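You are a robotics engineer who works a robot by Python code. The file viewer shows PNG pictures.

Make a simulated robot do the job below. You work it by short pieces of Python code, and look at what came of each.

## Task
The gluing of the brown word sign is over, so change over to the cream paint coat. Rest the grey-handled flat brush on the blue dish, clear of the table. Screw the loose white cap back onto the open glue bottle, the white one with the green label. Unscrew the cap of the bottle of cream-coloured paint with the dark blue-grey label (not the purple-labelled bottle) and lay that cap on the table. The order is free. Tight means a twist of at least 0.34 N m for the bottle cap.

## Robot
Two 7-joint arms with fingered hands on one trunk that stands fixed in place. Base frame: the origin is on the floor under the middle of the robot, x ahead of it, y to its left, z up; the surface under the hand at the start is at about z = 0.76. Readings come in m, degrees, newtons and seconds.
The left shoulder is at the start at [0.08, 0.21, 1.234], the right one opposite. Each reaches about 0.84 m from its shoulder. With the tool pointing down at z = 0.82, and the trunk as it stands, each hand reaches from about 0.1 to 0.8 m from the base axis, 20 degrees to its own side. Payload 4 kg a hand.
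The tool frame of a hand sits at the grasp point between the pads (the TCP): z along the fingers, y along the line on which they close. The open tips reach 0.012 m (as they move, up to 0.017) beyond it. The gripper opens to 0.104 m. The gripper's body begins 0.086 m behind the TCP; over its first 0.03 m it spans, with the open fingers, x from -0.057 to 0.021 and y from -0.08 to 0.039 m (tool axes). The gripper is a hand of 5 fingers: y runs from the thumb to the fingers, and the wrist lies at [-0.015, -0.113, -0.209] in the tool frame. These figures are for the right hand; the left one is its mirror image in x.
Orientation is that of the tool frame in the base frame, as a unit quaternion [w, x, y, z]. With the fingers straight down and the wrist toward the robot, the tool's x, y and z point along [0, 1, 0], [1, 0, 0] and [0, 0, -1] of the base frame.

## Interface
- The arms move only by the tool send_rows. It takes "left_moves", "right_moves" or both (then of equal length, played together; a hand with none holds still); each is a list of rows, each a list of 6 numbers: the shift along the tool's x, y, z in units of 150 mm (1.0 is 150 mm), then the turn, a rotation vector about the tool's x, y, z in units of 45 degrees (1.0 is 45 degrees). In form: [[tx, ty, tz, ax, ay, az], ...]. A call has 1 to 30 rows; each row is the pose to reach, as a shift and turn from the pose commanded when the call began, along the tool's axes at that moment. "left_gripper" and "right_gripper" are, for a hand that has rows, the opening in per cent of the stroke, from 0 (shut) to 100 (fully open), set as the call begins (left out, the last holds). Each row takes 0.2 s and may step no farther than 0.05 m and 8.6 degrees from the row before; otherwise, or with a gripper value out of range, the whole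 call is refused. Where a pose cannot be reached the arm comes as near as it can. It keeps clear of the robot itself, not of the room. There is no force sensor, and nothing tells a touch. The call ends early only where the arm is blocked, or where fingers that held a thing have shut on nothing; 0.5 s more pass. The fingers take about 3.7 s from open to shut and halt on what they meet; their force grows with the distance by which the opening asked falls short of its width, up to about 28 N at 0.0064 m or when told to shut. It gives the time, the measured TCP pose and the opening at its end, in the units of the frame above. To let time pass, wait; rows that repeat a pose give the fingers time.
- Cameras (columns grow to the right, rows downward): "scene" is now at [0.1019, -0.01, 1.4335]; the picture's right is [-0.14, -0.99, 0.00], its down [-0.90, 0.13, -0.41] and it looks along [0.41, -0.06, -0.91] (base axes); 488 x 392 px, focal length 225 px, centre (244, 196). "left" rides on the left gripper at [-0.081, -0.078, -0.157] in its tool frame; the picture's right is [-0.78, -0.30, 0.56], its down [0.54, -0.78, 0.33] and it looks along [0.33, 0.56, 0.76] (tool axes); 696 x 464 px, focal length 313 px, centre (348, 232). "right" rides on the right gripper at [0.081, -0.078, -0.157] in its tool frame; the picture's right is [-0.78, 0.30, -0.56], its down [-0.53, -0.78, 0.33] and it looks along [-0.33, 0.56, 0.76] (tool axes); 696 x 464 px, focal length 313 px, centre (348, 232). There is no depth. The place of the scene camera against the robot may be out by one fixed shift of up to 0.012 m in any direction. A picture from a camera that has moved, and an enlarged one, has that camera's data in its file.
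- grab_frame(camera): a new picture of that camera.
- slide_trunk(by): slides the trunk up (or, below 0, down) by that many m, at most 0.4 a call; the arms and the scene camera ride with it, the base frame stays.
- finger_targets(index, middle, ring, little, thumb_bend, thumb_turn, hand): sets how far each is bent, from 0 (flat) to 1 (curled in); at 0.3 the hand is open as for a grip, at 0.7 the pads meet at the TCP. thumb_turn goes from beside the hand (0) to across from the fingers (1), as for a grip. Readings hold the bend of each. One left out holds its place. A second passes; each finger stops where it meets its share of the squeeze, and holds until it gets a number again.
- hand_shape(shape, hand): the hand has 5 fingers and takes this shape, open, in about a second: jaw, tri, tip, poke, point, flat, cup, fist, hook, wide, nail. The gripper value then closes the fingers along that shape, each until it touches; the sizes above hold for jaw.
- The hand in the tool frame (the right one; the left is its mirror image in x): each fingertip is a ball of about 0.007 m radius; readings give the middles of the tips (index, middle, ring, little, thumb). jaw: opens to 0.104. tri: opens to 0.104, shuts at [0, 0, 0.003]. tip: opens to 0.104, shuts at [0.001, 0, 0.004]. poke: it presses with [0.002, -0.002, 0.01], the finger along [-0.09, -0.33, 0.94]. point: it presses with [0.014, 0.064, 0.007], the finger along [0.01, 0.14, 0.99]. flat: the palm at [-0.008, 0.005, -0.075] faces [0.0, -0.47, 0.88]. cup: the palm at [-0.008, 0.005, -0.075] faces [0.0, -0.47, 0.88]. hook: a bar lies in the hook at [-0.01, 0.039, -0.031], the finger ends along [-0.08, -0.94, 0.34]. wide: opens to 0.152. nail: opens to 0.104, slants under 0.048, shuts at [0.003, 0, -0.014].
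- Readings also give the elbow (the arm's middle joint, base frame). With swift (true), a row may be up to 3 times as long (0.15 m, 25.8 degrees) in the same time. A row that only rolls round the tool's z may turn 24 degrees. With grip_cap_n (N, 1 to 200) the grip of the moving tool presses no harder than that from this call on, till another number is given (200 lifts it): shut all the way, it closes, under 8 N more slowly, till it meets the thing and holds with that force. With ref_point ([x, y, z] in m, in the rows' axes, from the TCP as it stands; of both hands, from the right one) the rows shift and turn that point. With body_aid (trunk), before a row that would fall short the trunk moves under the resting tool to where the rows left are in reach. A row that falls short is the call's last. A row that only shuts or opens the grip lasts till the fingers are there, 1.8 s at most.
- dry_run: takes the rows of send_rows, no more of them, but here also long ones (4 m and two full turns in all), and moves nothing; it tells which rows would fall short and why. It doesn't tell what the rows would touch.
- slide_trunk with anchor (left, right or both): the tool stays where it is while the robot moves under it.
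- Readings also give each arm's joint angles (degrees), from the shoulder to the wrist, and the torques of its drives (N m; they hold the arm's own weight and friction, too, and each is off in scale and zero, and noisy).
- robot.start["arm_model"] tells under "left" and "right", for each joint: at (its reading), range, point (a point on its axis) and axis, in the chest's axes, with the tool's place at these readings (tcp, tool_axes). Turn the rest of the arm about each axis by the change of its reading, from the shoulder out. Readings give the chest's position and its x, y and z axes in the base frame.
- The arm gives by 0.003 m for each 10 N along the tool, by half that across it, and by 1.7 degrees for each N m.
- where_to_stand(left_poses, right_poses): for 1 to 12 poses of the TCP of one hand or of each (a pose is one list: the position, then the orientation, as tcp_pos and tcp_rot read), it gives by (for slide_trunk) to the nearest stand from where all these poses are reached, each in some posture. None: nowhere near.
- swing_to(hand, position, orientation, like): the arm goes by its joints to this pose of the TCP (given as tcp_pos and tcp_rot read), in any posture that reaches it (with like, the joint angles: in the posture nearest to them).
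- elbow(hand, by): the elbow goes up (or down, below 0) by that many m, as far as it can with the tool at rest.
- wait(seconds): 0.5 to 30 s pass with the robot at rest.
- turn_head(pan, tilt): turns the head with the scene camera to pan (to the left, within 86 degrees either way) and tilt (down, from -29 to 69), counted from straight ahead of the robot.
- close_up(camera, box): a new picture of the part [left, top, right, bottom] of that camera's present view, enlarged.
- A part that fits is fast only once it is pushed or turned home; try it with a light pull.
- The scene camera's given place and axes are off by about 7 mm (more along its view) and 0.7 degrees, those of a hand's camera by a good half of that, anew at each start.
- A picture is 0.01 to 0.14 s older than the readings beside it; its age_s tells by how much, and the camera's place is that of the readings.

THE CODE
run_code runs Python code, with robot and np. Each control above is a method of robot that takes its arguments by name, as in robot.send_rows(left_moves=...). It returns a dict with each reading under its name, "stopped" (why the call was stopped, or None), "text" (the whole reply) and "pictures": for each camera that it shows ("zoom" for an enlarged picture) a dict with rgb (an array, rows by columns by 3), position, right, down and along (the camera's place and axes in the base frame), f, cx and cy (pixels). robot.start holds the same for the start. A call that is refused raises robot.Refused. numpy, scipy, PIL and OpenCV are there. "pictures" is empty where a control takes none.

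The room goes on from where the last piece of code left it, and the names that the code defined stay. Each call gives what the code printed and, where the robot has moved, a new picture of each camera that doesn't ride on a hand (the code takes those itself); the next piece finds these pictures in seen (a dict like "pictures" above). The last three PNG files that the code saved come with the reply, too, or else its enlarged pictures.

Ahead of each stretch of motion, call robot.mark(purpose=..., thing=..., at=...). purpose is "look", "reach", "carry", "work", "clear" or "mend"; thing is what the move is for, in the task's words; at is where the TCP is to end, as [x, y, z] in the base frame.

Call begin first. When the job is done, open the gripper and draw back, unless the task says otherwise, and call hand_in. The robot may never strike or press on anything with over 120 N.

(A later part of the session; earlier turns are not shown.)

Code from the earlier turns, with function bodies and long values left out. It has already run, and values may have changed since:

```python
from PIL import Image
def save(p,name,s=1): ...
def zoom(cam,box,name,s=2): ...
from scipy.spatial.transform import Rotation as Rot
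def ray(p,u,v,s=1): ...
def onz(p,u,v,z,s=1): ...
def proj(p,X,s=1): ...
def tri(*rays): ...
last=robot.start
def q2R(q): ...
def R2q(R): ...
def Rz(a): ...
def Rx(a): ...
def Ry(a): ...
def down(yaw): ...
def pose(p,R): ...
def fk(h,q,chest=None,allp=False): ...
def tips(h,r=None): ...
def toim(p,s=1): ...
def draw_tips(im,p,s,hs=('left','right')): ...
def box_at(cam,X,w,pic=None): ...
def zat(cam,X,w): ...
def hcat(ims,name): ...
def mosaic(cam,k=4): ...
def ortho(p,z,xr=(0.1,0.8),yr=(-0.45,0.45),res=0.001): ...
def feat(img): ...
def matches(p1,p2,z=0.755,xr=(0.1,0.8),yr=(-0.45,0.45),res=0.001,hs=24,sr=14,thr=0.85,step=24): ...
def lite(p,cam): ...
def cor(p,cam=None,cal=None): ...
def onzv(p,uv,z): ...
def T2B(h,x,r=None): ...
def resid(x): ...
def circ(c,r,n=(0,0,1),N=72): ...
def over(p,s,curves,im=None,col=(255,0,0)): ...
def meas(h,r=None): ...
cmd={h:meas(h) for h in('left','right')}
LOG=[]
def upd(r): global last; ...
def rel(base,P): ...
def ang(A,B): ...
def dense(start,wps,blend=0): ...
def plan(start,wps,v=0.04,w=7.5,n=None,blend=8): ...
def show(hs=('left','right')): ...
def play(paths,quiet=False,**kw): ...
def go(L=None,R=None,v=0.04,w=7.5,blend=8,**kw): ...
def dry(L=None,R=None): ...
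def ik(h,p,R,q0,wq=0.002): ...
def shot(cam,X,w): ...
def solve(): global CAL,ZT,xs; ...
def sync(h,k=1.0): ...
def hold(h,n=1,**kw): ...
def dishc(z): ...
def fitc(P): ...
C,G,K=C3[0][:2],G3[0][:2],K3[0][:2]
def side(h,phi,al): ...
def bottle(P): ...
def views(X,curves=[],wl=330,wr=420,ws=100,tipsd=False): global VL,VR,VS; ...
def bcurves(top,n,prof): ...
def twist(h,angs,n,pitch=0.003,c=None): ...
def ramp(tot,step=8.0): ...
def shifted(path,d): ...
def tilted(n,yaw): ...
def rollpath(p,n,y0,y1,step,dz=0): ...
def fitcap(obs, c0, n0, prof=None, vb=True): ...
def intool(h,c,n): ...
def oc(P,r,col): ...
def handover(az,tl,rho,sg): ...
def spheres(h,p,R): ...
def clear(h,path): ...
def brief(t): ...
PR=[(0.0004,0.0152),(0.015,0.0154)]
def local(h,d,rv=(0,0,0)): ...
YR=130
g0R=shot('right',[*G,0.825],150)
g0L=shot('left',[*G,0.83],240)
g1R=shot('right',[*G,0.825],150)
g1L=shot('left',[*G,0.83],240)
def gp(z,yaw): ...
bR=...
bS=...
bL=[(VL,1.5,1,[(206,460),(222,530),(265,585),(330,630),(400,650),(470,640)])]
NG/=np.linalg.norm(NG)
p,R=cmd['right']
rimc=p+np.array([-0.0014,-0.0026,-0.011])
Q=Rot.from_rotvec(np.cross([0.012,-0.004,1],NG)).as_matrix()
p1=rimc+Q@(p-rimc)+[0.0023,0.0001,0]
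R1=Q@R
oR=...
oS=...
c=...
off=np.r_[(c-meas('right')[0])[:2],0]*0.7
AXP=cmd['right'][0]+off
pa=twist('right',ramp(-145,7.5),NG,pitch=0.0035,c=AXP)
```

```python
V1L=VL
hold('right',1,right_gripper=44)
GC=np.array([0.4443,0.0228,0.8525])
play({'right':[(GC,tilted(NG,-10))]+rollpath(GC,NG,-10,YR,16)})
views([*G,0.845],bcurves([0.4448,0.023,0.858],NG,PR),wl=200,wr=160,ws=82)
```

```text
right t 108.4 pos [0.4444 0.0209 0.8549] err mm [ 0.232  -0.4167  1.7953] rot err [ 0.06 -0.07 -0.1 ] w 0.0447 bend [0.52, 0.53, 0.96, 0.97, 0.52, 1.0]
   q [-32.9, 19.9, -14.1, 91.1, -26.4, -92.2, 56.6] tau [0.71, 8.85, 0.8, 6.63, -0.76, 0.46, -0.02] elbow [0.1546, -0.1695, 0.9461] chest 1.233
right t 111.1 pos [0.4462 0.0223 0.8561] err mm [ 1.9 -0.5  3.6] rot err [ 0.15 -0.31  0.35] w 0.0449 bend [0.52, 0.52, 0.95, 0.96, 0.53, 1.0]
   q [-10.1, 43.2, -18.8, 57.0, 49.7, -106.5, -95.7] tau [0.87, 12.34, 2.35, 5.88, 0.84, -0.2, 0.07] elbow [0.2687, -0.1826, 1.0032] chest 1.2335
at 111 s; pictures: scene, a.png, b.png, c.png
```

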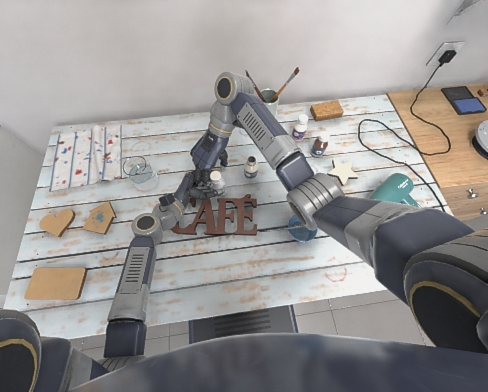

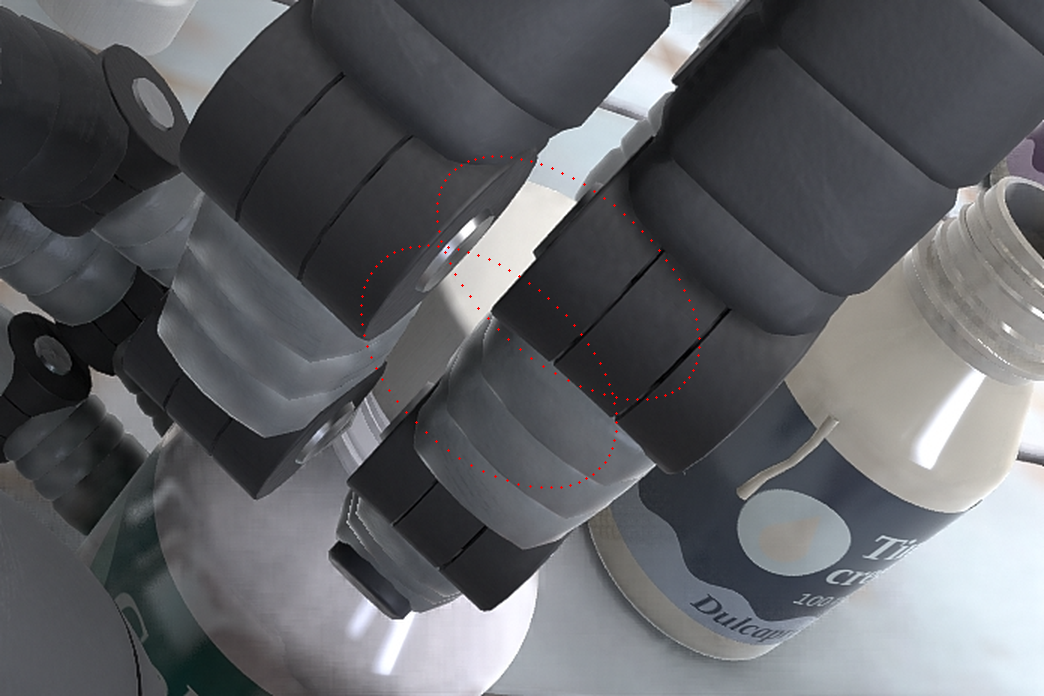

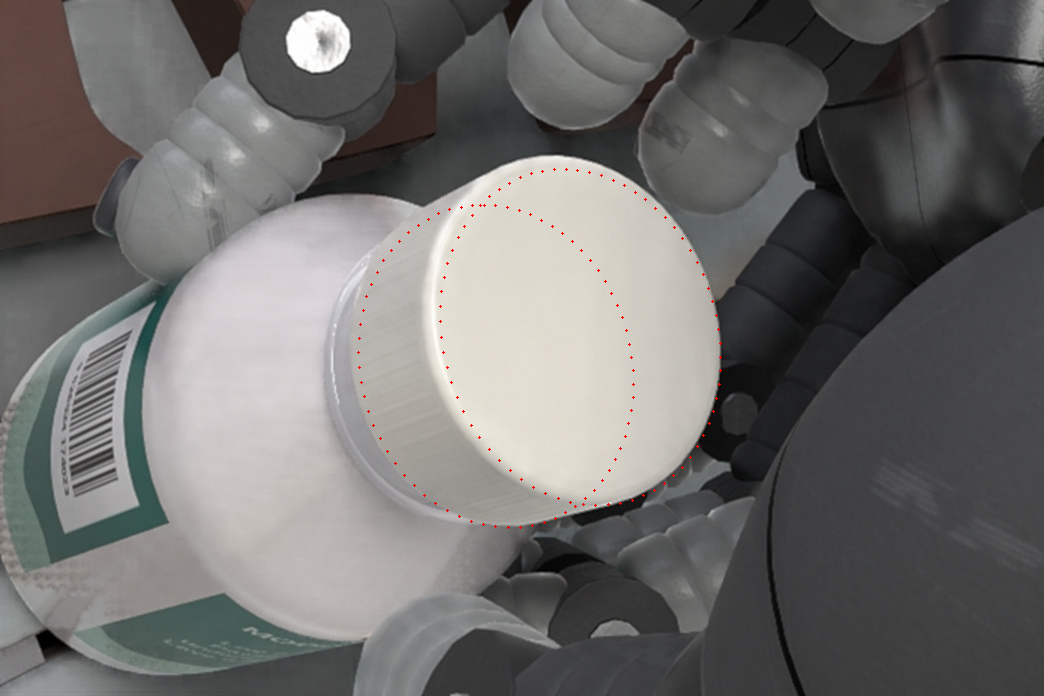

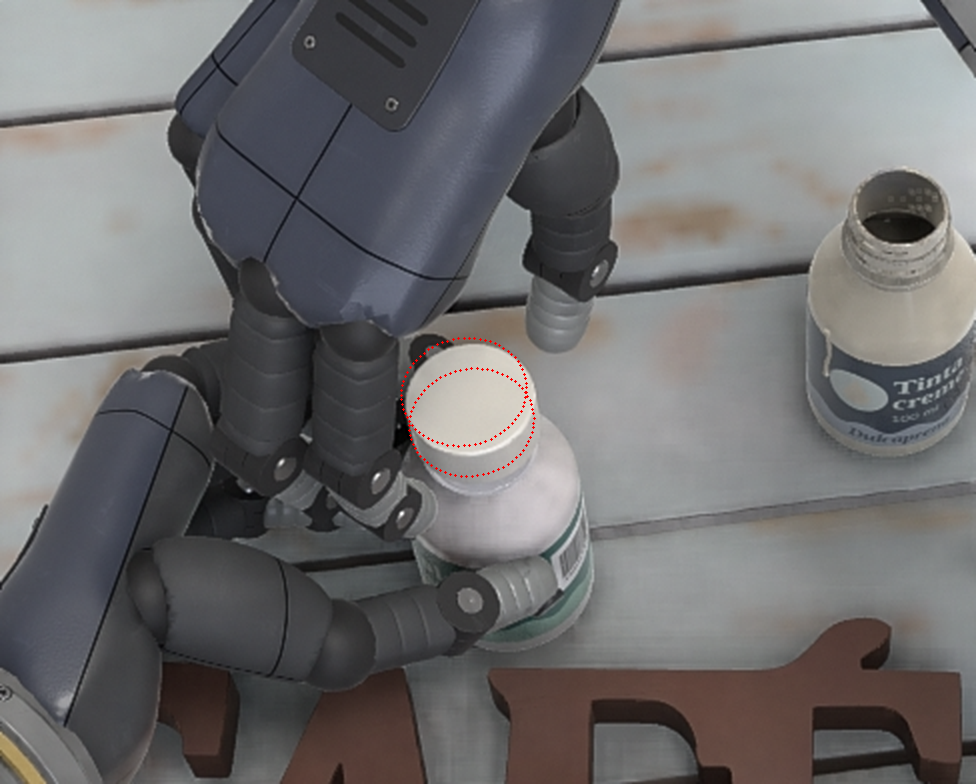

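```python
GC=np.array([0.4430,0.0223,0.8512])
play({'right':[(GC,tilted(NG,YR))]*4},right_gripper=0,grip_cap_n=15)
play({'right':rollpath(GC,NG,YR,-15,10,dz=-0.0013)})
show(['left']);print(last['right_fingertips'])
views([*G,0.845],[],wl=200,wr=160,ws=200)
hcat([toim(V1L),toim(VL)],'c.png')
```

```text
right t 112.4 pos [0.4436 0.0228 0.8528] err mm [0.6 0.5 1.6] rot err [ 0.07 -0.1   0.13] w 0.0262 bend [0.62, 0.62, 0.97, 0.98, 0.58, 1.0]
   q [-10.0, 42.7, -18.8, 57.2, 49.6, -106.3, -95.5] tau [1.18, 12.52, 2.47, 6.25, 0.65, -0.12, 0.01] elbow [0.2688, -0.1808, 0.9977] chest 1.2335
right t 116.1 pos [0.4437 0.0235 0.8495] err mm [ 0.7312  1.2286 -0.4007] rot err [ 0.26 -0.26 -0.04] w 0.0255 bend [0.62, 0.62, 1.0, 1.0, 0.59, 1.0]
   q [-32.7, 19.8, -15.6, 90.2, -27.3, -92.1, 57.5] tau [0.15, 10.28, 0.41, 6.96, -0.8, 0.58, 0.06] elbow [0.1504, -0.1701, 0.9449] chest 1.2335
left t 116.1 pos [0.4424 0.0229 0.8095] err mm [-0.6394 -0.419   0.1093] rot err [-0.02  0.06 -0.21] w 0.0333 bend [0.56, 0.56, 0.58, 0.6, 0.55, 1.0]
   q [-5.8, -11.1, 2.2, 84.9, 81.7, -35.7, -17.0] tau [0.09, 4.08, -0.7, 7.75, 0.29, 0.03, -0.02] elbow [0.0058, 0.2159, 0.9425] chest 1.2335
[[0.0093, 0.0182, 0.0034], [-0.0086, 0.0177, 0.0041], [-0.0253, -0.005, -0.0655], [-0.0372, -0.0044, -0.0705], [-0.0015, -0.0233, 0.0017]]
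at 116 s; pictures: scene, a.png, b.png, c.png
```

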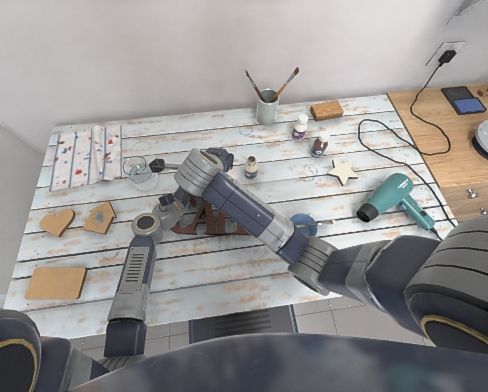

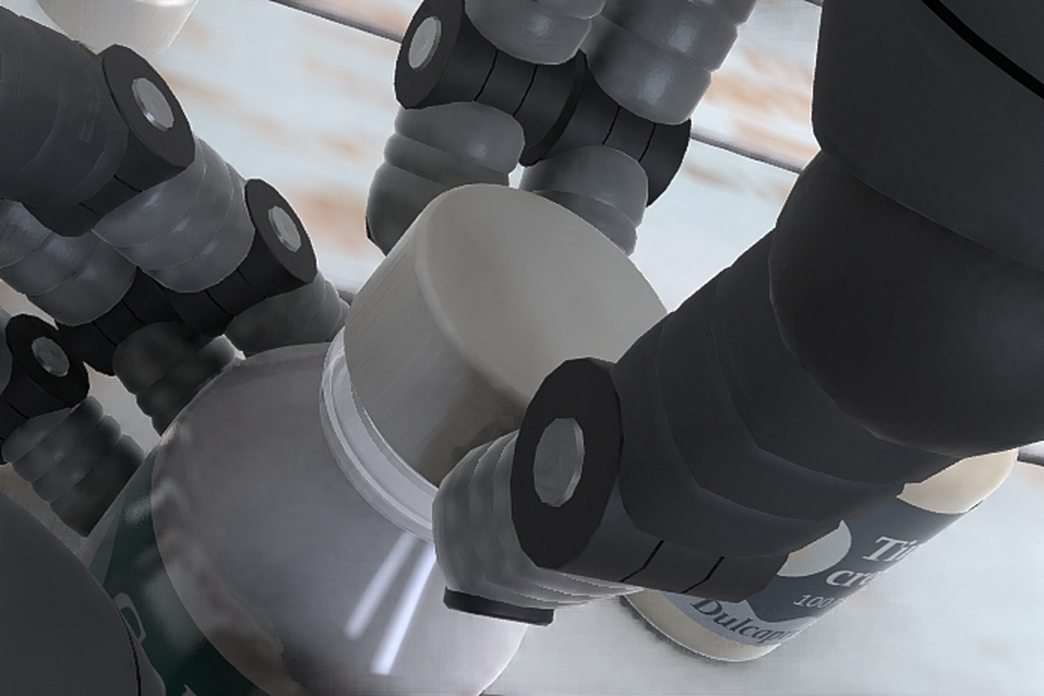

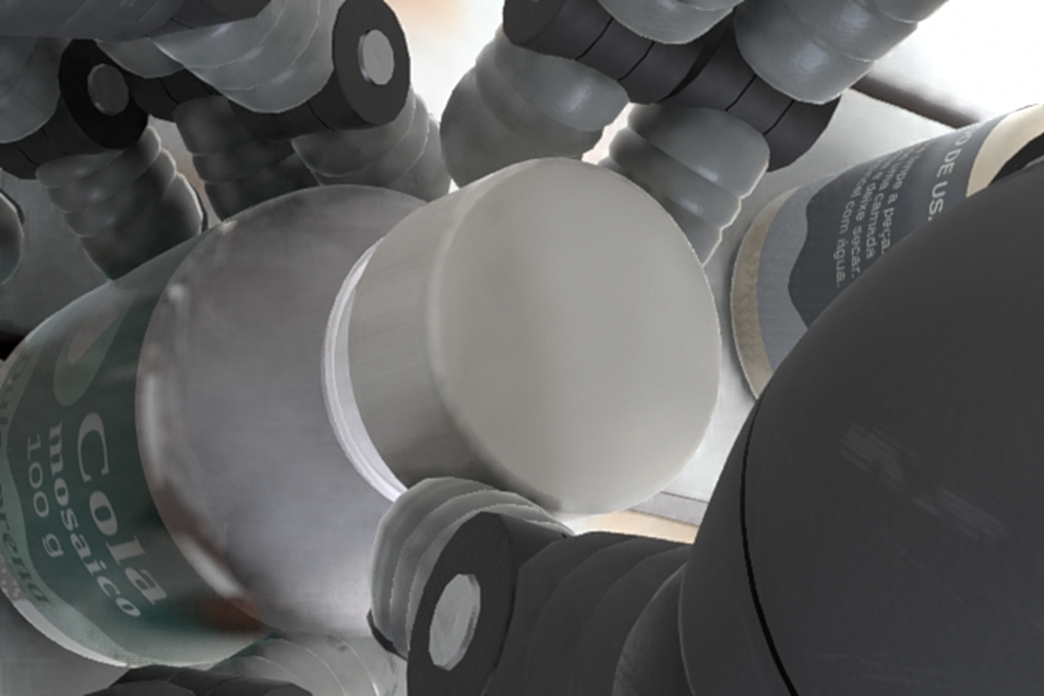

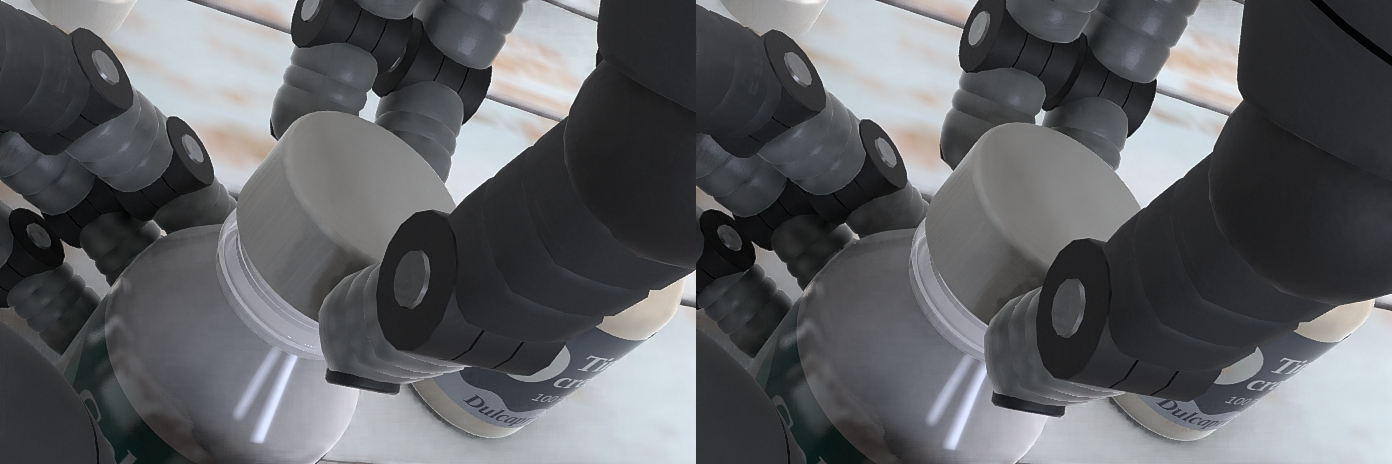

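```python
hold('right',1,right_gripper=44)
GC=np.array([0.4428,0.0220,0.8510])
play({'right':[(GC,tilted(NG,-10))]+rollpath(GC,NG,-10,YR,16)},quiet=True)
hold('right',2,right_gripper=0,grip_cap_n=200)
show(['left']);base=last
def twz(h): return np.degrees(Rot.from_matrix(meas(h)[1]@cmd[h][1].T).as_rotvec())[2]
b0=twz('left')
yaw=YR
for st in(65,40,40):
    play({'right':twist('right',ramp(-st,7.5),NG,pitch=0.0025)});yaw-=st
    show(['left']);print(yaw,'left twist',twz('left')-b0,last['right_fingertips'])
    if abs(twz('left')-b0)>0.25 or abs(last['right_fingertips'][4][0])>0.005: break
views([*G,0.845],[],wl=240,wr=200,ws=120)
```

```text
right t 117.6 pos [0.4435 0.024  0.8499] err mm [ 0.5312  1.7286 -0.0007] rot err [ 0.26 -0.26  0.05] w 0.0465 bend [0.53, 0.52, 0.96, 0.97, 0.51, 1.0]
   q [-32.7, 19.8, -15.6, 90.2, -27.2, -92.2, 57.5] tau [0.88, 8.73, 0.97, 6.7, -0.78, 0.42, 0.0] elbow [0.1537, -0.1685, 0.9451] chest 1.233
right t 122.1 pos [0.4437 0.0227 0.853 ] err mm [0.9 0.7 2. ] rot err [ 0.28 -0.02  0.13] w 0.0224 bend [0.62, 0.62, 0.99, 1.0, 0.59, 1.0]
   q [-9.7, 42.7, -19.3, 57.3, 50.2, -106.2, -95.4] tau [0.82, 12.82, 2.35, 6.15, 0.77, -0.15, 0.02] elbow [0.2685, -0.1835, 1.0001] chest 1.233
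left t 122.1 pos [0.4424 0.0225 0.8093] err mm [-0.6394 -0.819  -0.0907] rot err [ 0.05 -0.01 -0.16] w 0.0333 bend [0.56, 0.56, 0.58, 0.6, 0.55, 1.0]
   q [-5.8, -11.1, 2.2, 84.9, 81.8, -35.6, -17.1] tau [0.27, 3.93, -0.41, 7.83, 0.4, 0.18, 0.01] elbow [0.0058, 0.2159, 0.9425] chest 1.233
right t 124.6 pos [0.4435 0.0228 0.852 ] err mm [0.7108 0.8099 1.4511] rot err [ 0.09 -0.29  0.16] w 0.0215 bend [0.62, 0.62, 1.0, 1.0, 0.59, 1.0]
   q [-11.0, 19.8, -12.8, 90.5, 27.2, -82.2, -37.8] tau [0.37, 8.35, 1.15, 6.09, 0.24, 0.46, 0.06] elbow [0.1625, -0.1994, 0.945] chest 1.2337
left t 124.6 pos [0.4425 0.0226 0.8093] err mm [-0.5394 -0.719  -0.0907] rot err [ 0.05 -0.01 -0.16] w 0.0333 bend [0.56, 0.56, 0.58, 0.6, 0.55, 1.0]
   q [-5.8, -11.0, 2.2, 84.8, 81.8, -35.7, -17.2] tau [0.17, 3.87, -0.64, 8.28, 0.39, -0.09, 0.04] elbow [0.0058, 0.2159, 0.9425] chest 1.2337
65 left twist 0.0 [[0.0095, 0.0179, 0.0032], [-0.0102, 0.0179, 0.0038], [-0.0249, -0.0043, -0.0656], [-0.0366, -0.006, -0.07], [-0.0002, -0.0212, 0.0031]]
right t 126.3 pos [0.4436 0.0226 0.8514] err mm [0.8175 0.616  1.1288] rot err [ 0.38 -0.41  0.  ] w 0.02 bend [0.63, 0.61, 1.0, 1.0, 0.59, 1.0]
   q [-20.5, 13.3, -14.6, 98.2, -3.3, -76.0, 10.3] tau [0.22, 6.85, 0.45, 6.95, -0.03, 0.54, 0.07] elbow [0.1297, -0.197, 0.9367] chest 1.2337
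left t 126.3 pos [0.4431 0.0228 0.8101] err mm [ 0.0606 -0.519   0.7093] rot err [ 0.12 -0.02 -0.34] w 0.0335 bend [0.56, 0.56, 0.58, 0.6, 0.55, 1.0]
   q [-5.8, -11.1, 2.2, 84.8, 81.8, -35.7, -17.2] tau [0.19, 4.64, -0.5, 8.3, 0.35, 0.28, 0.05] elbow [0.0058, 0.2159, 0.9425] chest 1.2337
25 left twist -0.17549731408535832 [[0.0106, 0.0156, 0.0027], [-0.0065, 0.018, 0.0045], [-0.0249, -0.0043, -0.0656], [-0.0366, -0.006, -0.07], [-0.0022, -0.0216, 0.0033]]
right t 128.0 pos [0.4439 0.0224 0.8506] err mm [1.1242 0.4221 0.6064] rot err [ 0.04 -0.15  0.37] w 0.0201 bend [0.63, 0.62, 1.0, 1.0, 0.59, 1.0]
   q [-32.1, 19.9, -16.2, 90.2, -27.0, -92.2, 57.2] tau [0.84, 9.02, 1.59, 6.17, -0.58, 0.49, 0.05] elbow [0.153, -0.1682, 0.9447] chest 1.2337
left t 128.0 pos [0.4435 0.0231 0.8102] err mm [ 0.4606 -0.219   0.8093] rot err [-0.02 -0.03 -0.35] w 0.0335 bend [0.56, 0.56, 0.58, 0.6, 0.55, 1.0]
   q [-5.8, -11.0, 2.3, 84.8, 81.7, -35.9, -17.0] tau [-0.05, 4.24, -0.69, 7.28, 0.32, 0.02, 0.02] elbow [0.0042, 0.2201, 0.9389] chest 1.2337
-15 left twist -0.18302836329121522 [[0.0102, 0.0162, 0.0032], [-0.0085, 0.0167, 0.004], [-0.0249, -0.0043, -0.0656], [-0.0366, -0.006, -0.07], [0.0001, -0.0204, 0.0025]]
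at 128 s; pictures: scene, a.png, b.png, c.png
```

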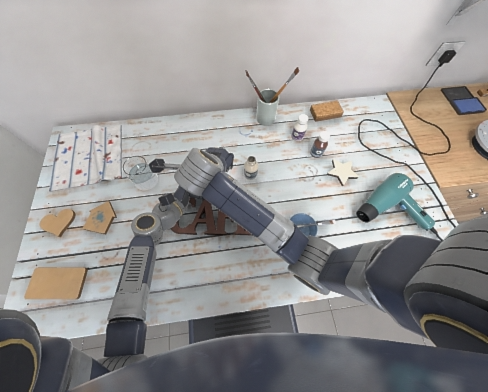

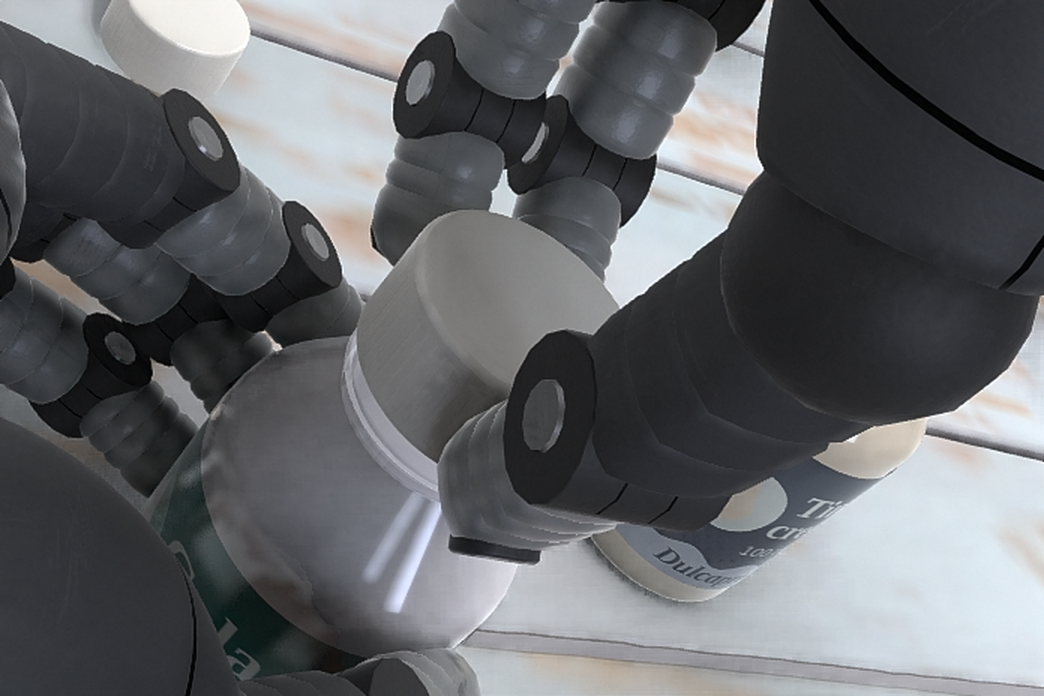

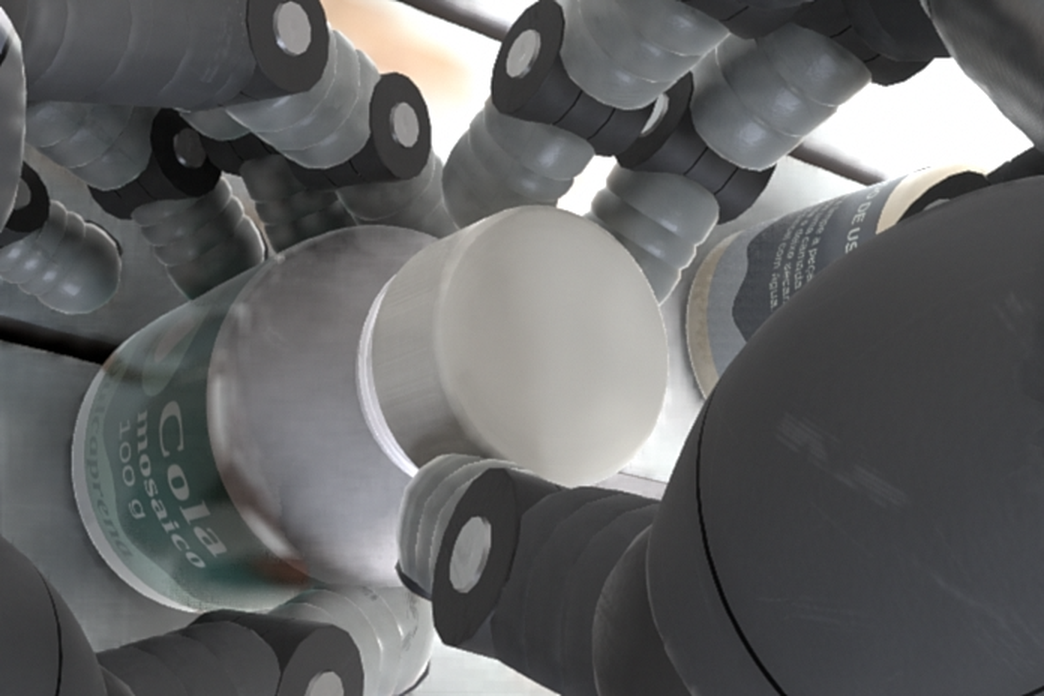

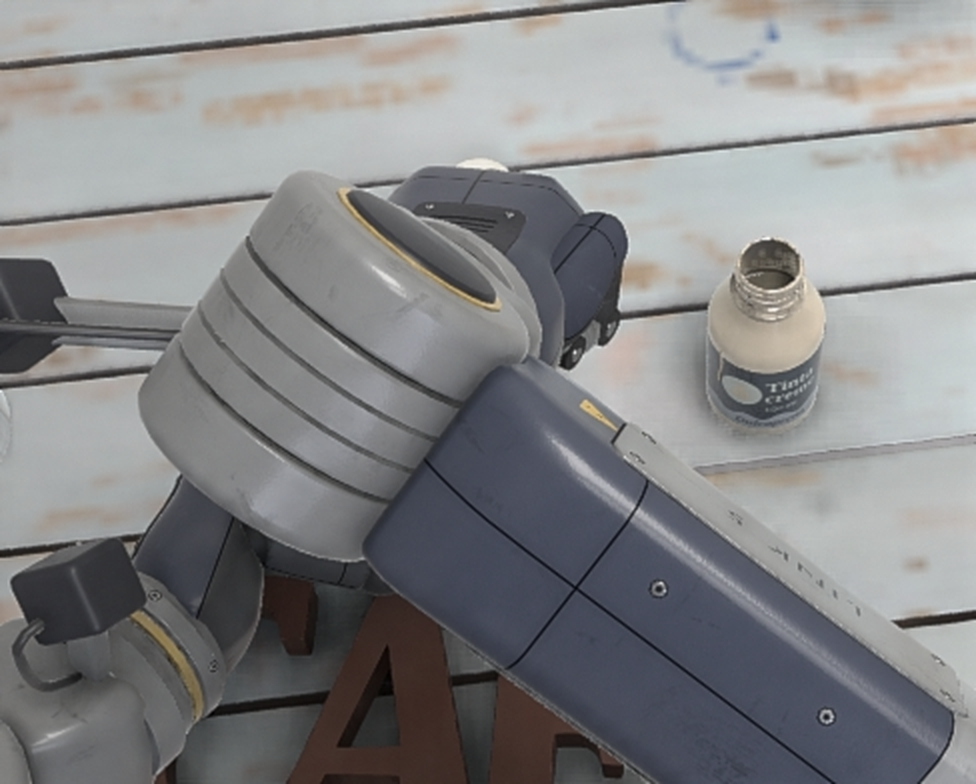

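```python
hold('right',1,right_gripper=44)
GC=np.array([0.4428,0.0220,0.8503]);Y2=115
play({'right':[(GC,tilted(NG,-10))]+rollpath(GC,NG,-10,Y2,16)},quiet=True)
hold('right',2,right_gripper=0)
show(['left']);b0=twz('left');br=twz('right');print(last['right_fingertips'],last['left_fingertips'])
T0L=robot.grab_frame(camera='left')['pictures']['left'];T0Z=robot.close_up(camera='left',box=[440,200,680,360])['pictures']['zoom'];T0S=shot('scene',[*G,0.83],82)
yaw=Y2
play({'right':twist('right',ramp(-45,6),NG,pitch=0.002)});yaw-=45
show(['left']);print(yaw,'twist L',twz('left')-b0,'R',twz('right')-br,last['right_fingertips'],last['left_fingertips'])
views([*G,0.845],[],wl=240,wr=200,ws=120)
```

```text
right t 129.7 pos [0.4426 0.0212 0.8508] err mm [-0.1758 -0.7779  0.8064] rot err [-0.06 -0.22 -0.11] w 0.0457 bend [0.52, 0.52, 0.95, 0.97, 0.52, 1.0]
   q [-32.2, 19.9, -16.2, 90.1, -27.1, -92.4, 57.6] tau [0.59, 8.86, 1.2, 6.5, -0.8, 0.47, 0.0] elbow [0.153, -0.1682, 0.9447] chest 1.2337
right t 134.3 pos [0.4423 0.0215 0.8509] err mm [-0.5 -0.5  0.6] rot err [-0.09 -0.03  0.18] w 0.0224 bend [0.62, 0.62, 0.99, 1.0, 0.6, 1.0]
   q [-8.2, 37.1, -17.3, 65.9, 47.7, -101.0, -82.9] tau [0.69, 12.48, 2.23, 6.71, 0.78, 0.19, 0.01] elbow [0.2474, -0.1921, 0.9809] chest 1.2337
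left t 134.3 pos [0.4435 0.0228 0.8099] err mm [ 0.4606 -0.519   0.5093] rot err [-0.02  0.06 -0.21] w 0.0336 bend [0.56, 0.56, 0.58, 0.6, 0.55, 1.0]
   q [-5.8, -11.1, 2.2, 84.9, 81.8, -35.7, -17.1] tau [0.1, 3.95, -0.75, 8.19, 0.41, -0.01, 0.04] elbow [0.0041, 0.2155, 0.9435] chest 1.2337
[[0.0084, 0.0184, 0.0042], [-0.0092, 0.0186, 0.0023], [-0.0253, -0.0071, -0.0621], [-0.0362, -0.008, -0.0685], [-0.0004, -0.0212, 0.0029]] [[-0.0062, 0.0241, 0.0039], [0.0103, 0.026, 0.003], [0.0265, 0.0225, 0.0002], [0.0429, 0.0227, -0.0119], [0.0002, -0.0274, 0.003]]
right t 136.6 pos [0.442  0.0233 0.85  ] err mm [-0.794   1.3055 -0.0501] rot err [ 0.17 -0.36  0.66] w 0.0201 bend [0.63, 0.61, 1.0, 1.0, 0.62, 1.0]
   q [-9.8, 21.1, -13.4, 88.7, 30.6, -83.8, -43.3] tau [2.78, 10.49, 2.91, 7.2, -0.27, 1.07, 0.16] elbow [0.1714, -0.197, 0.9477] chest 1.2337
left t 136.6 pos [0.4432 0.0209 0.8115] err mm [ 0.1606 -2.419   2.1093] rot err [-0.03  0.1  -1.02] w 0.0346 bend [0.56, 0.55, 0.57, 0.6, 0.55, 1.0]
   q [-5.9, -10.6, 2.4, 84.6, 81.5, -36.6, -17.0] tau [1.06, 3.06, 0.27, 6.65, 0.29, 0.32, 0.0] elbow [0.0058, 0.216, 0.9401] chest 1.2337
70 twist L -0.8063133819415699 R 0.47963944153693283 [[0.009, 0.0154, 0.0031], [-0.0087, 0.019, 0.0045], [-0.0243, -0.0035, -0.0652], [-0.037, -0.0057, -0.0701], [-0.006, -0.0204, 0.0014]] [[-0.0037, 0.0264, 0.004], [0.0103, 0.0269, 0.0039], [0.0267, 0.0242, -0.0002], [0.0429, 0.0227, -0.0119], [0.0004, -0.0262, 0.0017]]
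at 137 s; pictures: scene, a.png, b.png, c.png
```

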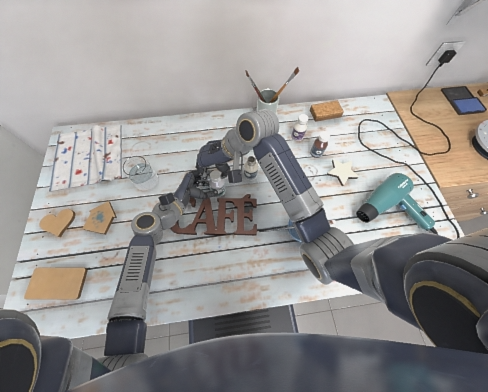

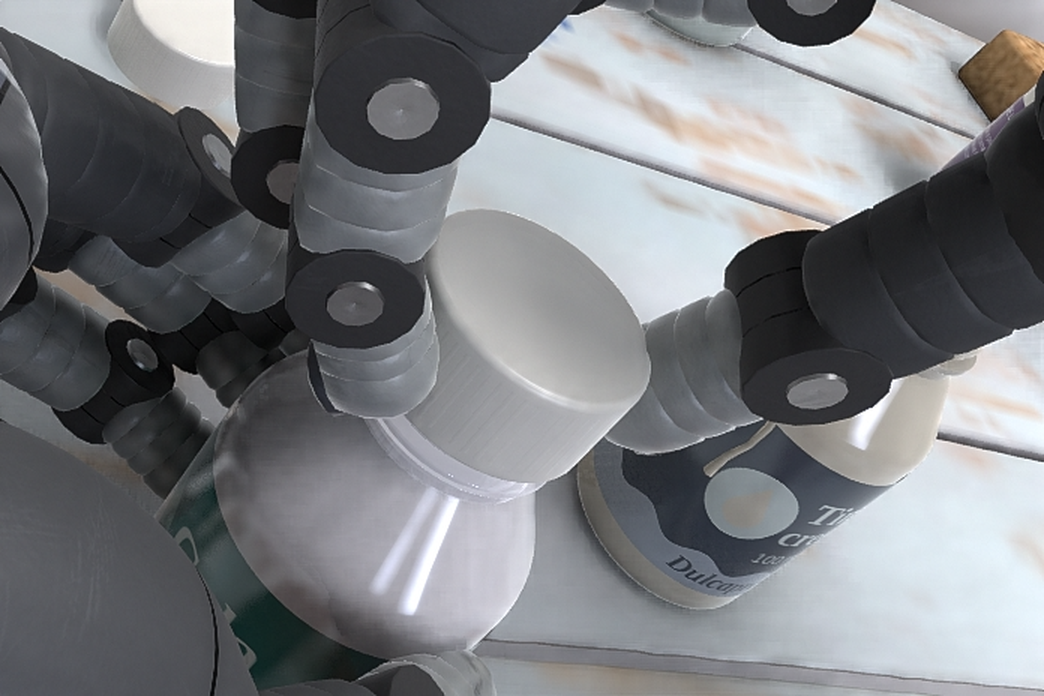

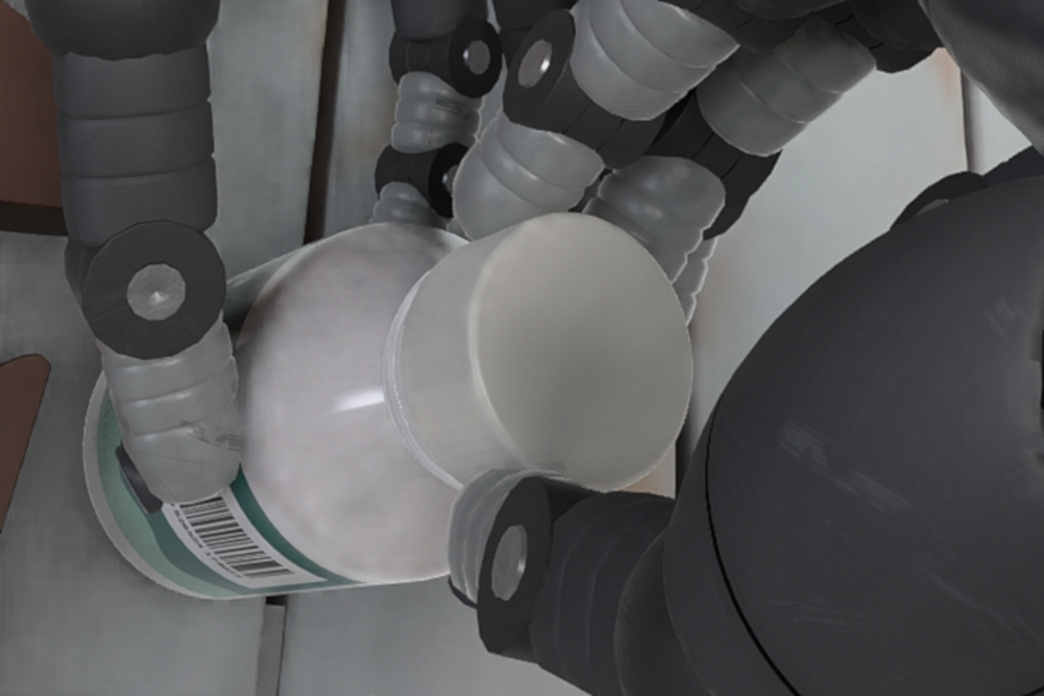

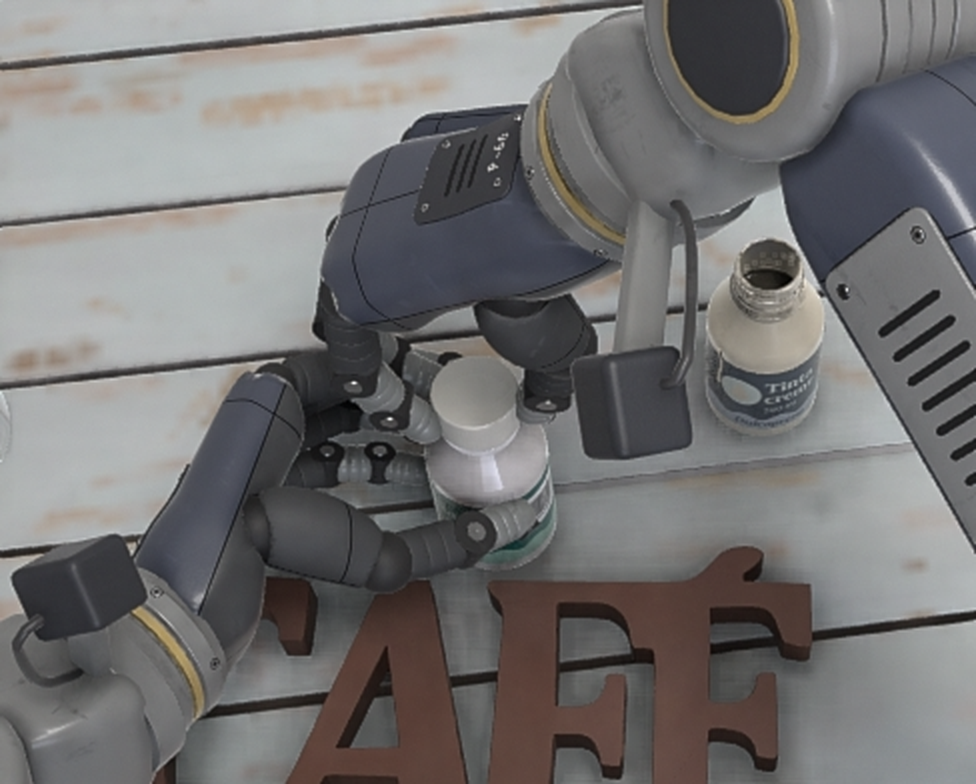

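```python
Ra=robot.close_up(camera='left',box=box_at('left',[*G,0.847],116))['pictures']['zoom']
play({'right':twist('right',[-3,-7,-11,-14],NG,pitch=0.0)});yaw-=14
show(['left']);print(yaw,'twist L',twz('left')-b0,'R',twz('right')-br,last['right_fingertips'],last['left_fingertips'])
views([*G,0.845],[],wl=240,wr=200,ws=120)
```

```text
right t 138.1 pos [0.4421 0.0235 0.8498] err mm [-0.694   1.5055 -0.2501] rot err [ 0.52 -0.29  1.  ] w 0.0198 bend [0.63, 0.61, 1.0, 1.0, 0.59, 1.0]
   q [-12.0, 17.3, -13.4, 93.3, 22.3, -79.0, -29.2] tau [3.17, 8.33, 3.15, 7.01, -0.67, 0.79, 0.22] elbow [0.1523, -0.1977, 0.9409] chest 1.2337
left t 138.1 pos [0.4437 0.0209 0.8102] err mm [ 0.6606 -2.419   0.8093] rot err [ 0.03 -0.03 -1.23] w 0.0345 bend [0.56, 0.55, 0.57, 0.6, 0.58, 1.0]
   q [-5.9, -10.5, 2.4, 84.5, 81.5, -36.9, -17.1] tau [1.33, 2.39, 0.82, 7.01, 0.42, 0.75, 0.09] elbow [0.0056, 0.2166, 0.9428] chest 1.2337
56 twist L -1.0136890565328367 R 0.8212905999570015 [[0.01, 0.0165, 0.0036], [-0.0099, 0.019, 0.0039], [-0.0243, -0.0035, -0.0652], [-0.037, -0.0057, -0.0701], [-0.004, -0.0195, 0.0017]] [[-0.0045, 0.0251, 0.0046], [0.0103, 0.0269, 0.0039], [0.0271, 0.025, -0.0003], [0.0429, 0.0227, -0.0119], [0.001, -0.0258, 0.0015]]
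at 138 s; pictures: scene, a.png, b.png, c.png
```

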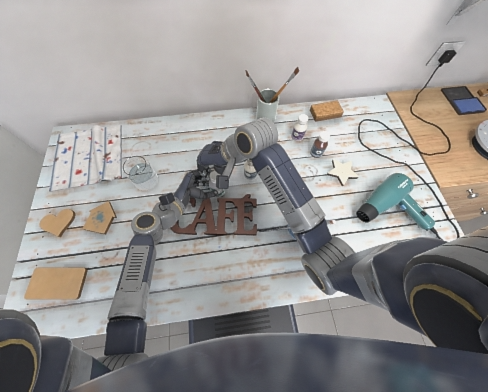

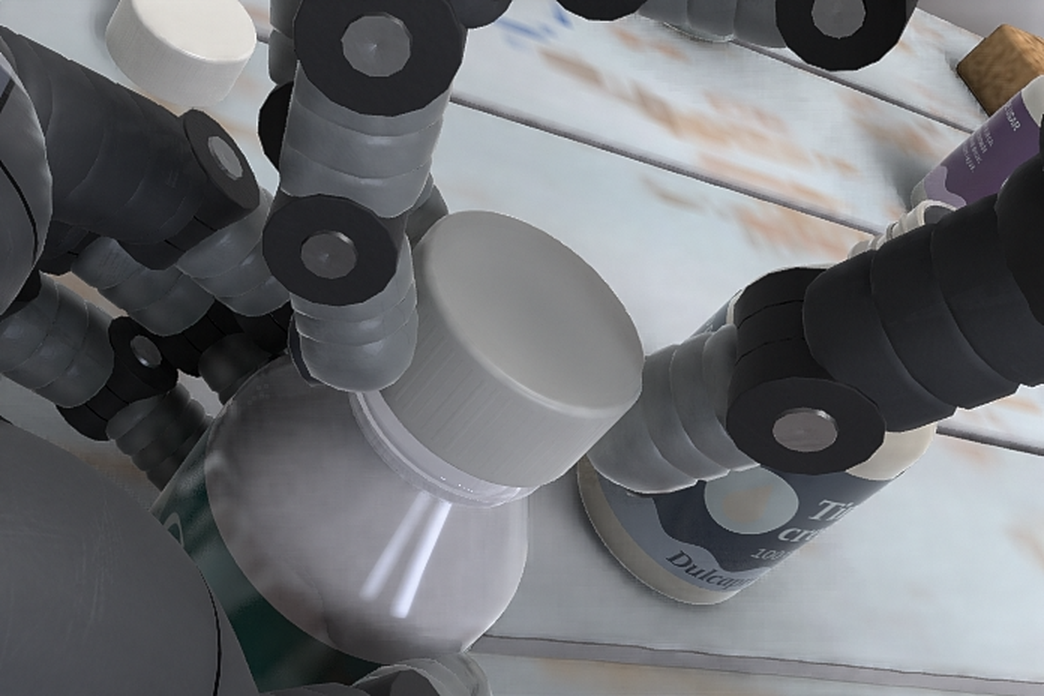

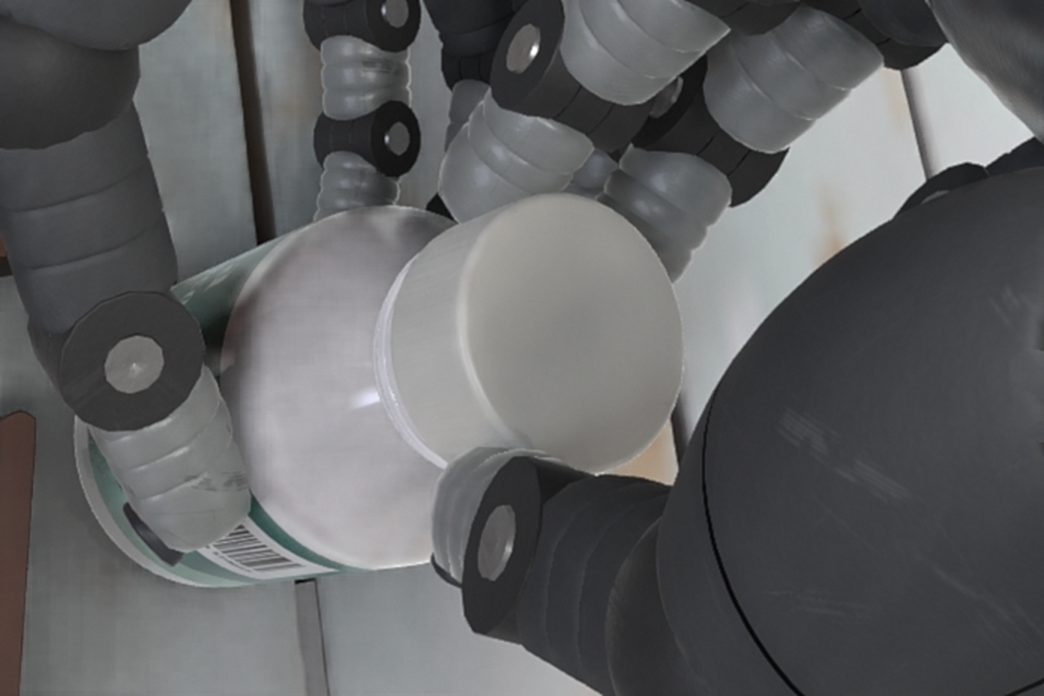

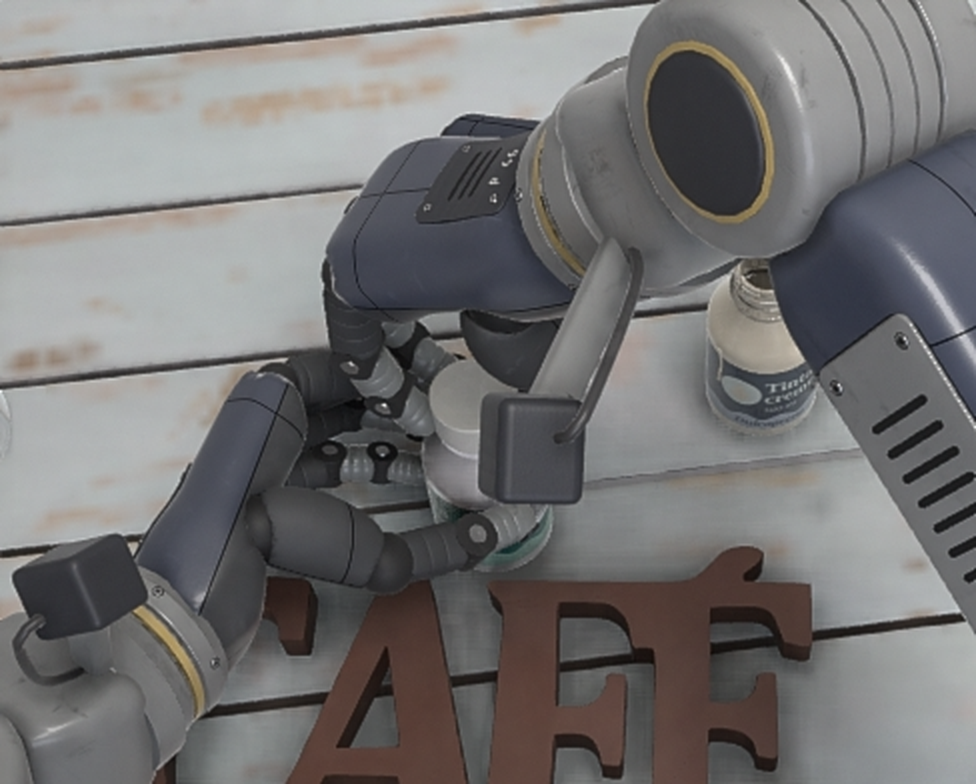

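```python
def jac(h,q,X):
    q=np.array(q,float);P,R=fk(h,q);J=[]
    for i in range(7):
        d=np.zeros(7);d[i]=0.01;P2,R2=fk(h,q+d);w=Rot.from_matrix(R2@R.T).as_rotvec()/np.radians(0.01)
        J.append(np.r_[(P2-P)/np.radians(0.01)+np.cross(w,X-P),w])
    return np.array(J)
sg=np.array([.35,.7,.35,.5,.12,.15,.05])
def wrench(r,a,b,ta,tb,X):
    A=np.vstack([jac(a,r[a+'_joint angles'],X)/sg[:,None],-jac(b,r[b+'_joint angles'],X)/(1.5*sg[:,None])])
    y=np.r_[(np.array(r[a+'_joint torques'])-ta)/sg,(np.array(r[b+'_joint torques'])-tb)/(1.5*sg)]
    for AA,yy in((A,y),(A[:7],y[:7])):
        w=np.linalg.lstsq(AA,yy,rcond=None)[0];print(w.round(2),'+-',np.sqrt(np.diag(np.linalg.inv(AA.T@AA))).round(2),(AA@w-yy).round(1))
tl=np.array([0.15,4.0,-0.65,8.1,0.39,0.03,0.04])
wrench(last,'right','left',np.array([0.45,8.0,1.0,6.4,0.18,0.48,0.05]),tl,np.array([0.441,0.022,0.848]))
wrench(LOG[-2],'right','left',np.array([0.45,8.7,1.25,6.2,0.28,0.44,0.05]),tl,np.array([0.441,0.022,0.848]))
r=[x for x in LOG if abs(x['time']-32.9)<0.05][0]
wrench(r,'left','right',np.array([0.3,15.0,0.2,7.5,0.5,0.45,0.09]),np.array([0.45,-3.3,2.3,7.3,0.85,-0.12,-0.05]),np.array([0.488,-0.091,0.848]))
```

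```text
[ 2.58 -4.84  1.86  0.3   0.24 -0.21] +- [0.57 0.7  0.69 0.14 0.13 0.11] [-0.4  1.2 -0.3 -0.3 -0.3 -0.5  0.3  0.6 -0.   0.6  0.3 -0.4 -1.2  0.3]
[-0.18 -6.57  0.75  0.84 -0.46 -0.4 ] +- [2.69 1.44 1.45 0.38 0.61 0.24] [ 0.   0.  -0.1 -0.   0.   0.   0. ]
[ 3.23 -3.55  2.55  0.3   0.21 -0.14] +- [0.57 0.67 0.66 0.14 0.13 0.1 ] [-0.4  0.1  0.2 -0.4 -0.2 -0.5  0.2 -0.2 -1.1  0.3  0.3 -0.7 -0.8  0.5]
[ 2.23 -4.01  2.6   0.44 -0.07 -0.26] +- [2.78 1.34 1.39 0.35 0.62 0.29] [-0.3 -0.   0.4  0.  -0.  -0.  -0. ]
[ 3.33  2.13  3.43 -0.13  0.03  0.29] +- [0.51 0.62 0.63 0.13 0.11 0.09] [ 0.4  1.2  0.1 -2.4  0.2 -0.5  0.  -0.4  0.9 -0.4 -0.8 -0.8 -0.2  0.6]
[-4.53  5.53  4.67 -0.75 -1.72  1.18] +- [3.03 1.65 1.27 0.38 0.66 0.34] [ 0.1  0.  -0.2  0.   0.   0.   0. ]
at 138 s; pictures: none, as the robot has not moved
```

```python
r=robot.grab_frame(camera='left');print(r.keys(),r['text'][:300])
r=robot.dry_run(right_moves=[[0,0,0,0,0,0]]);print(r.keys())
for r in LOG[-14:]:
    print(r['time'],r['left_joint angles'],r['left_joint torques'],'|',r['right_joint torques'])
```

```text
dict_keys(['stopped', 'text', 'taken', 'pictures']) taken
dict_keys(['stopped', 'text', 'every row is in reach', 'right fingertips at the last pose, as now bent (base frame)', 'pictures'])
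111.1 [-5.8, -11.2, 2.2, 85.0, 81.7, -35.6, -17.0] [0.33, 3.85, -0.48, 7.83, 0.46, 0.17, -0.06] | [0.87, 12.34, 2.35, 5.88, 0.84, -0.2, 0.07]
112.4 [-5.9, -11.1, 2.2, 84.9, 81.7, -35.6, -17.1] [0.38, 3.23, -0.61, 8.21, 0.39, 0.02, -0.01] | [1.18, 12.52, 2.47, 6.25, 0.65, -0.12, 0.01]
116.1 [-5.8, -11.1, 2.2, 84.9, 81.7, -35.7, -17.0] [0.09, 4.08, -0.7, 7.75, 0.29, 0.03, -0.02] | [0.15, 10.28, 0.41, 6.96, -0.8, 0.58, 0.06]
117.6 [-5.8, -11.1, 2.2, 84.9, 81.7, -35.6, -17.0] [0.33, 3.96, -0.43, 7.72, 0.35, 0.18, -0.02] | [0.88, 8.73, 0.97, 6.7, -0.78, 0.42, 0.0]
120.2 [-5.8, -11.2, 2.2, 85.0, 81.8, -35.6, -17.1] [0.33, 3.99, -0.81, 7.32, 0.45, 0.11, -0.05] | [0.32, 13.08, 2.04, 5.99, 0.92, -0.22, -0.07]
122.1 [-5.8, -11.1, 2.2, 84.9, 81.8, -35.6, -17.1] [0.27, 3.93, -0.41, 7.83, 0.4, 0.18, 0.01] | [0.82, 12.82, 2.35, 6.15, 0.77, -0.15, 0.02]
124.6 [-5.8, -11.0, 2.2, 84.8, 81.8, -35.7, -17.2] [0.17, 3.87, -0.64, 8.28, 0.39, -0.09, 0.04] | [0.37, 8.35, 1.15, 6.09, 0.24, 0.46, 0.06]
126.3 [-5.8, -11.1, 2.2, 84.8, 81.8, -35.7, -17.2] [0.19, 4.64, -0.5, 8.3, 0.35, 0.28, 0.05] | [0.22, 6.85, 0.45, 6.95, -0.03, 0.54, 0.07]
128.0 [-5.8, -11.0, 2.3, 84.8, 81.7, -35.9, -17.0] [-0.05, 4.24, -0.69, 7.28, 0.32, 0.02, 0.02] | [0.84, 9.02, 1.59, 6.17, -0.58, 0.49, 0.05]
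129.7 [-5.8, -11.1, 2.2, 84.9, 81.7, -35.6, -17.1] [0.34, 3.89, -0.72, 7.66, 0.37, 0.09, -0.02] | [0.59, 8.86, 1.2, 6.5, -0.8, 0.47, 0.0]
132.2 [-5.8, -11.2, 2.2, 85.0, 81.8, -35.6, -17.1] [0.15, 4.35, -0.91, 7.66, 0.56, -0.02, 0.0] | [0.39, 12.15, 2.11, 5.99, 0.75, 0.06, 0.06]
134.3 [-5.8, -11.1, 2.2, 84.9, 81.8, -35.7, -17.1] [0.1, 3.95, -0.75, 8.19, 0.41, -0.01, 0.04] | [0.69, 12.48, 2.23, 6.71, 0.78, 0.19, 0.01]
136.6 [-5.9, -10.6, 2.4, 84.6, 81.5, -36.6, -17.0] [1.06, 3.06, 0.27, 6.65, 0.29, 0.32, 0.0] | [2.78, 10.49, 2.91, 7.2, -0.27, 1.07, 0.16]
138.1 [-5.9, -10.5, 2.4, 84.5, 81.5, -36.9, -17.1] [1.33, 2.39, 0.82, 7.01, 0.42, 0.75, 0.09] | [3.17, 8.33, 3.15, 7.01, -0.67, 0.79, 0.22]
at 138 s; pictures: scene
```

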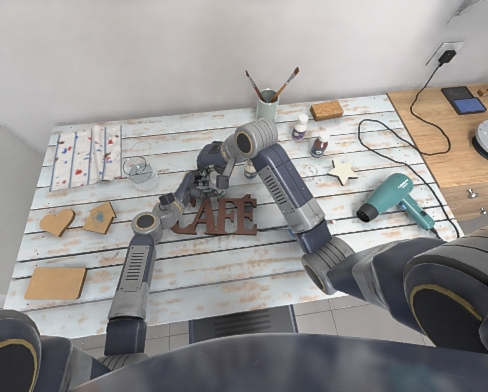

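```python
a=shot('right',[*G,0.81],170);b=shot('left',[*G,0.81],300);s=shot('scene',[*G,0.83],82)
T0Lc=cor(T0L,'left');bx=box_at('left',[*G,0.81],300)
hcat([toim(g1R,1.2),toim(a,1.2)],'a.png');hcat([toim(T0L).crop(bx).resize((696,464),Image.LANCZOS),toim(b)],'b.png');hcat([toim(T0S,1.5),toim(s,1.5)],'c.png');NA=a
```

```text
at 138 s; pictures: a.png, b.png, c.png
```

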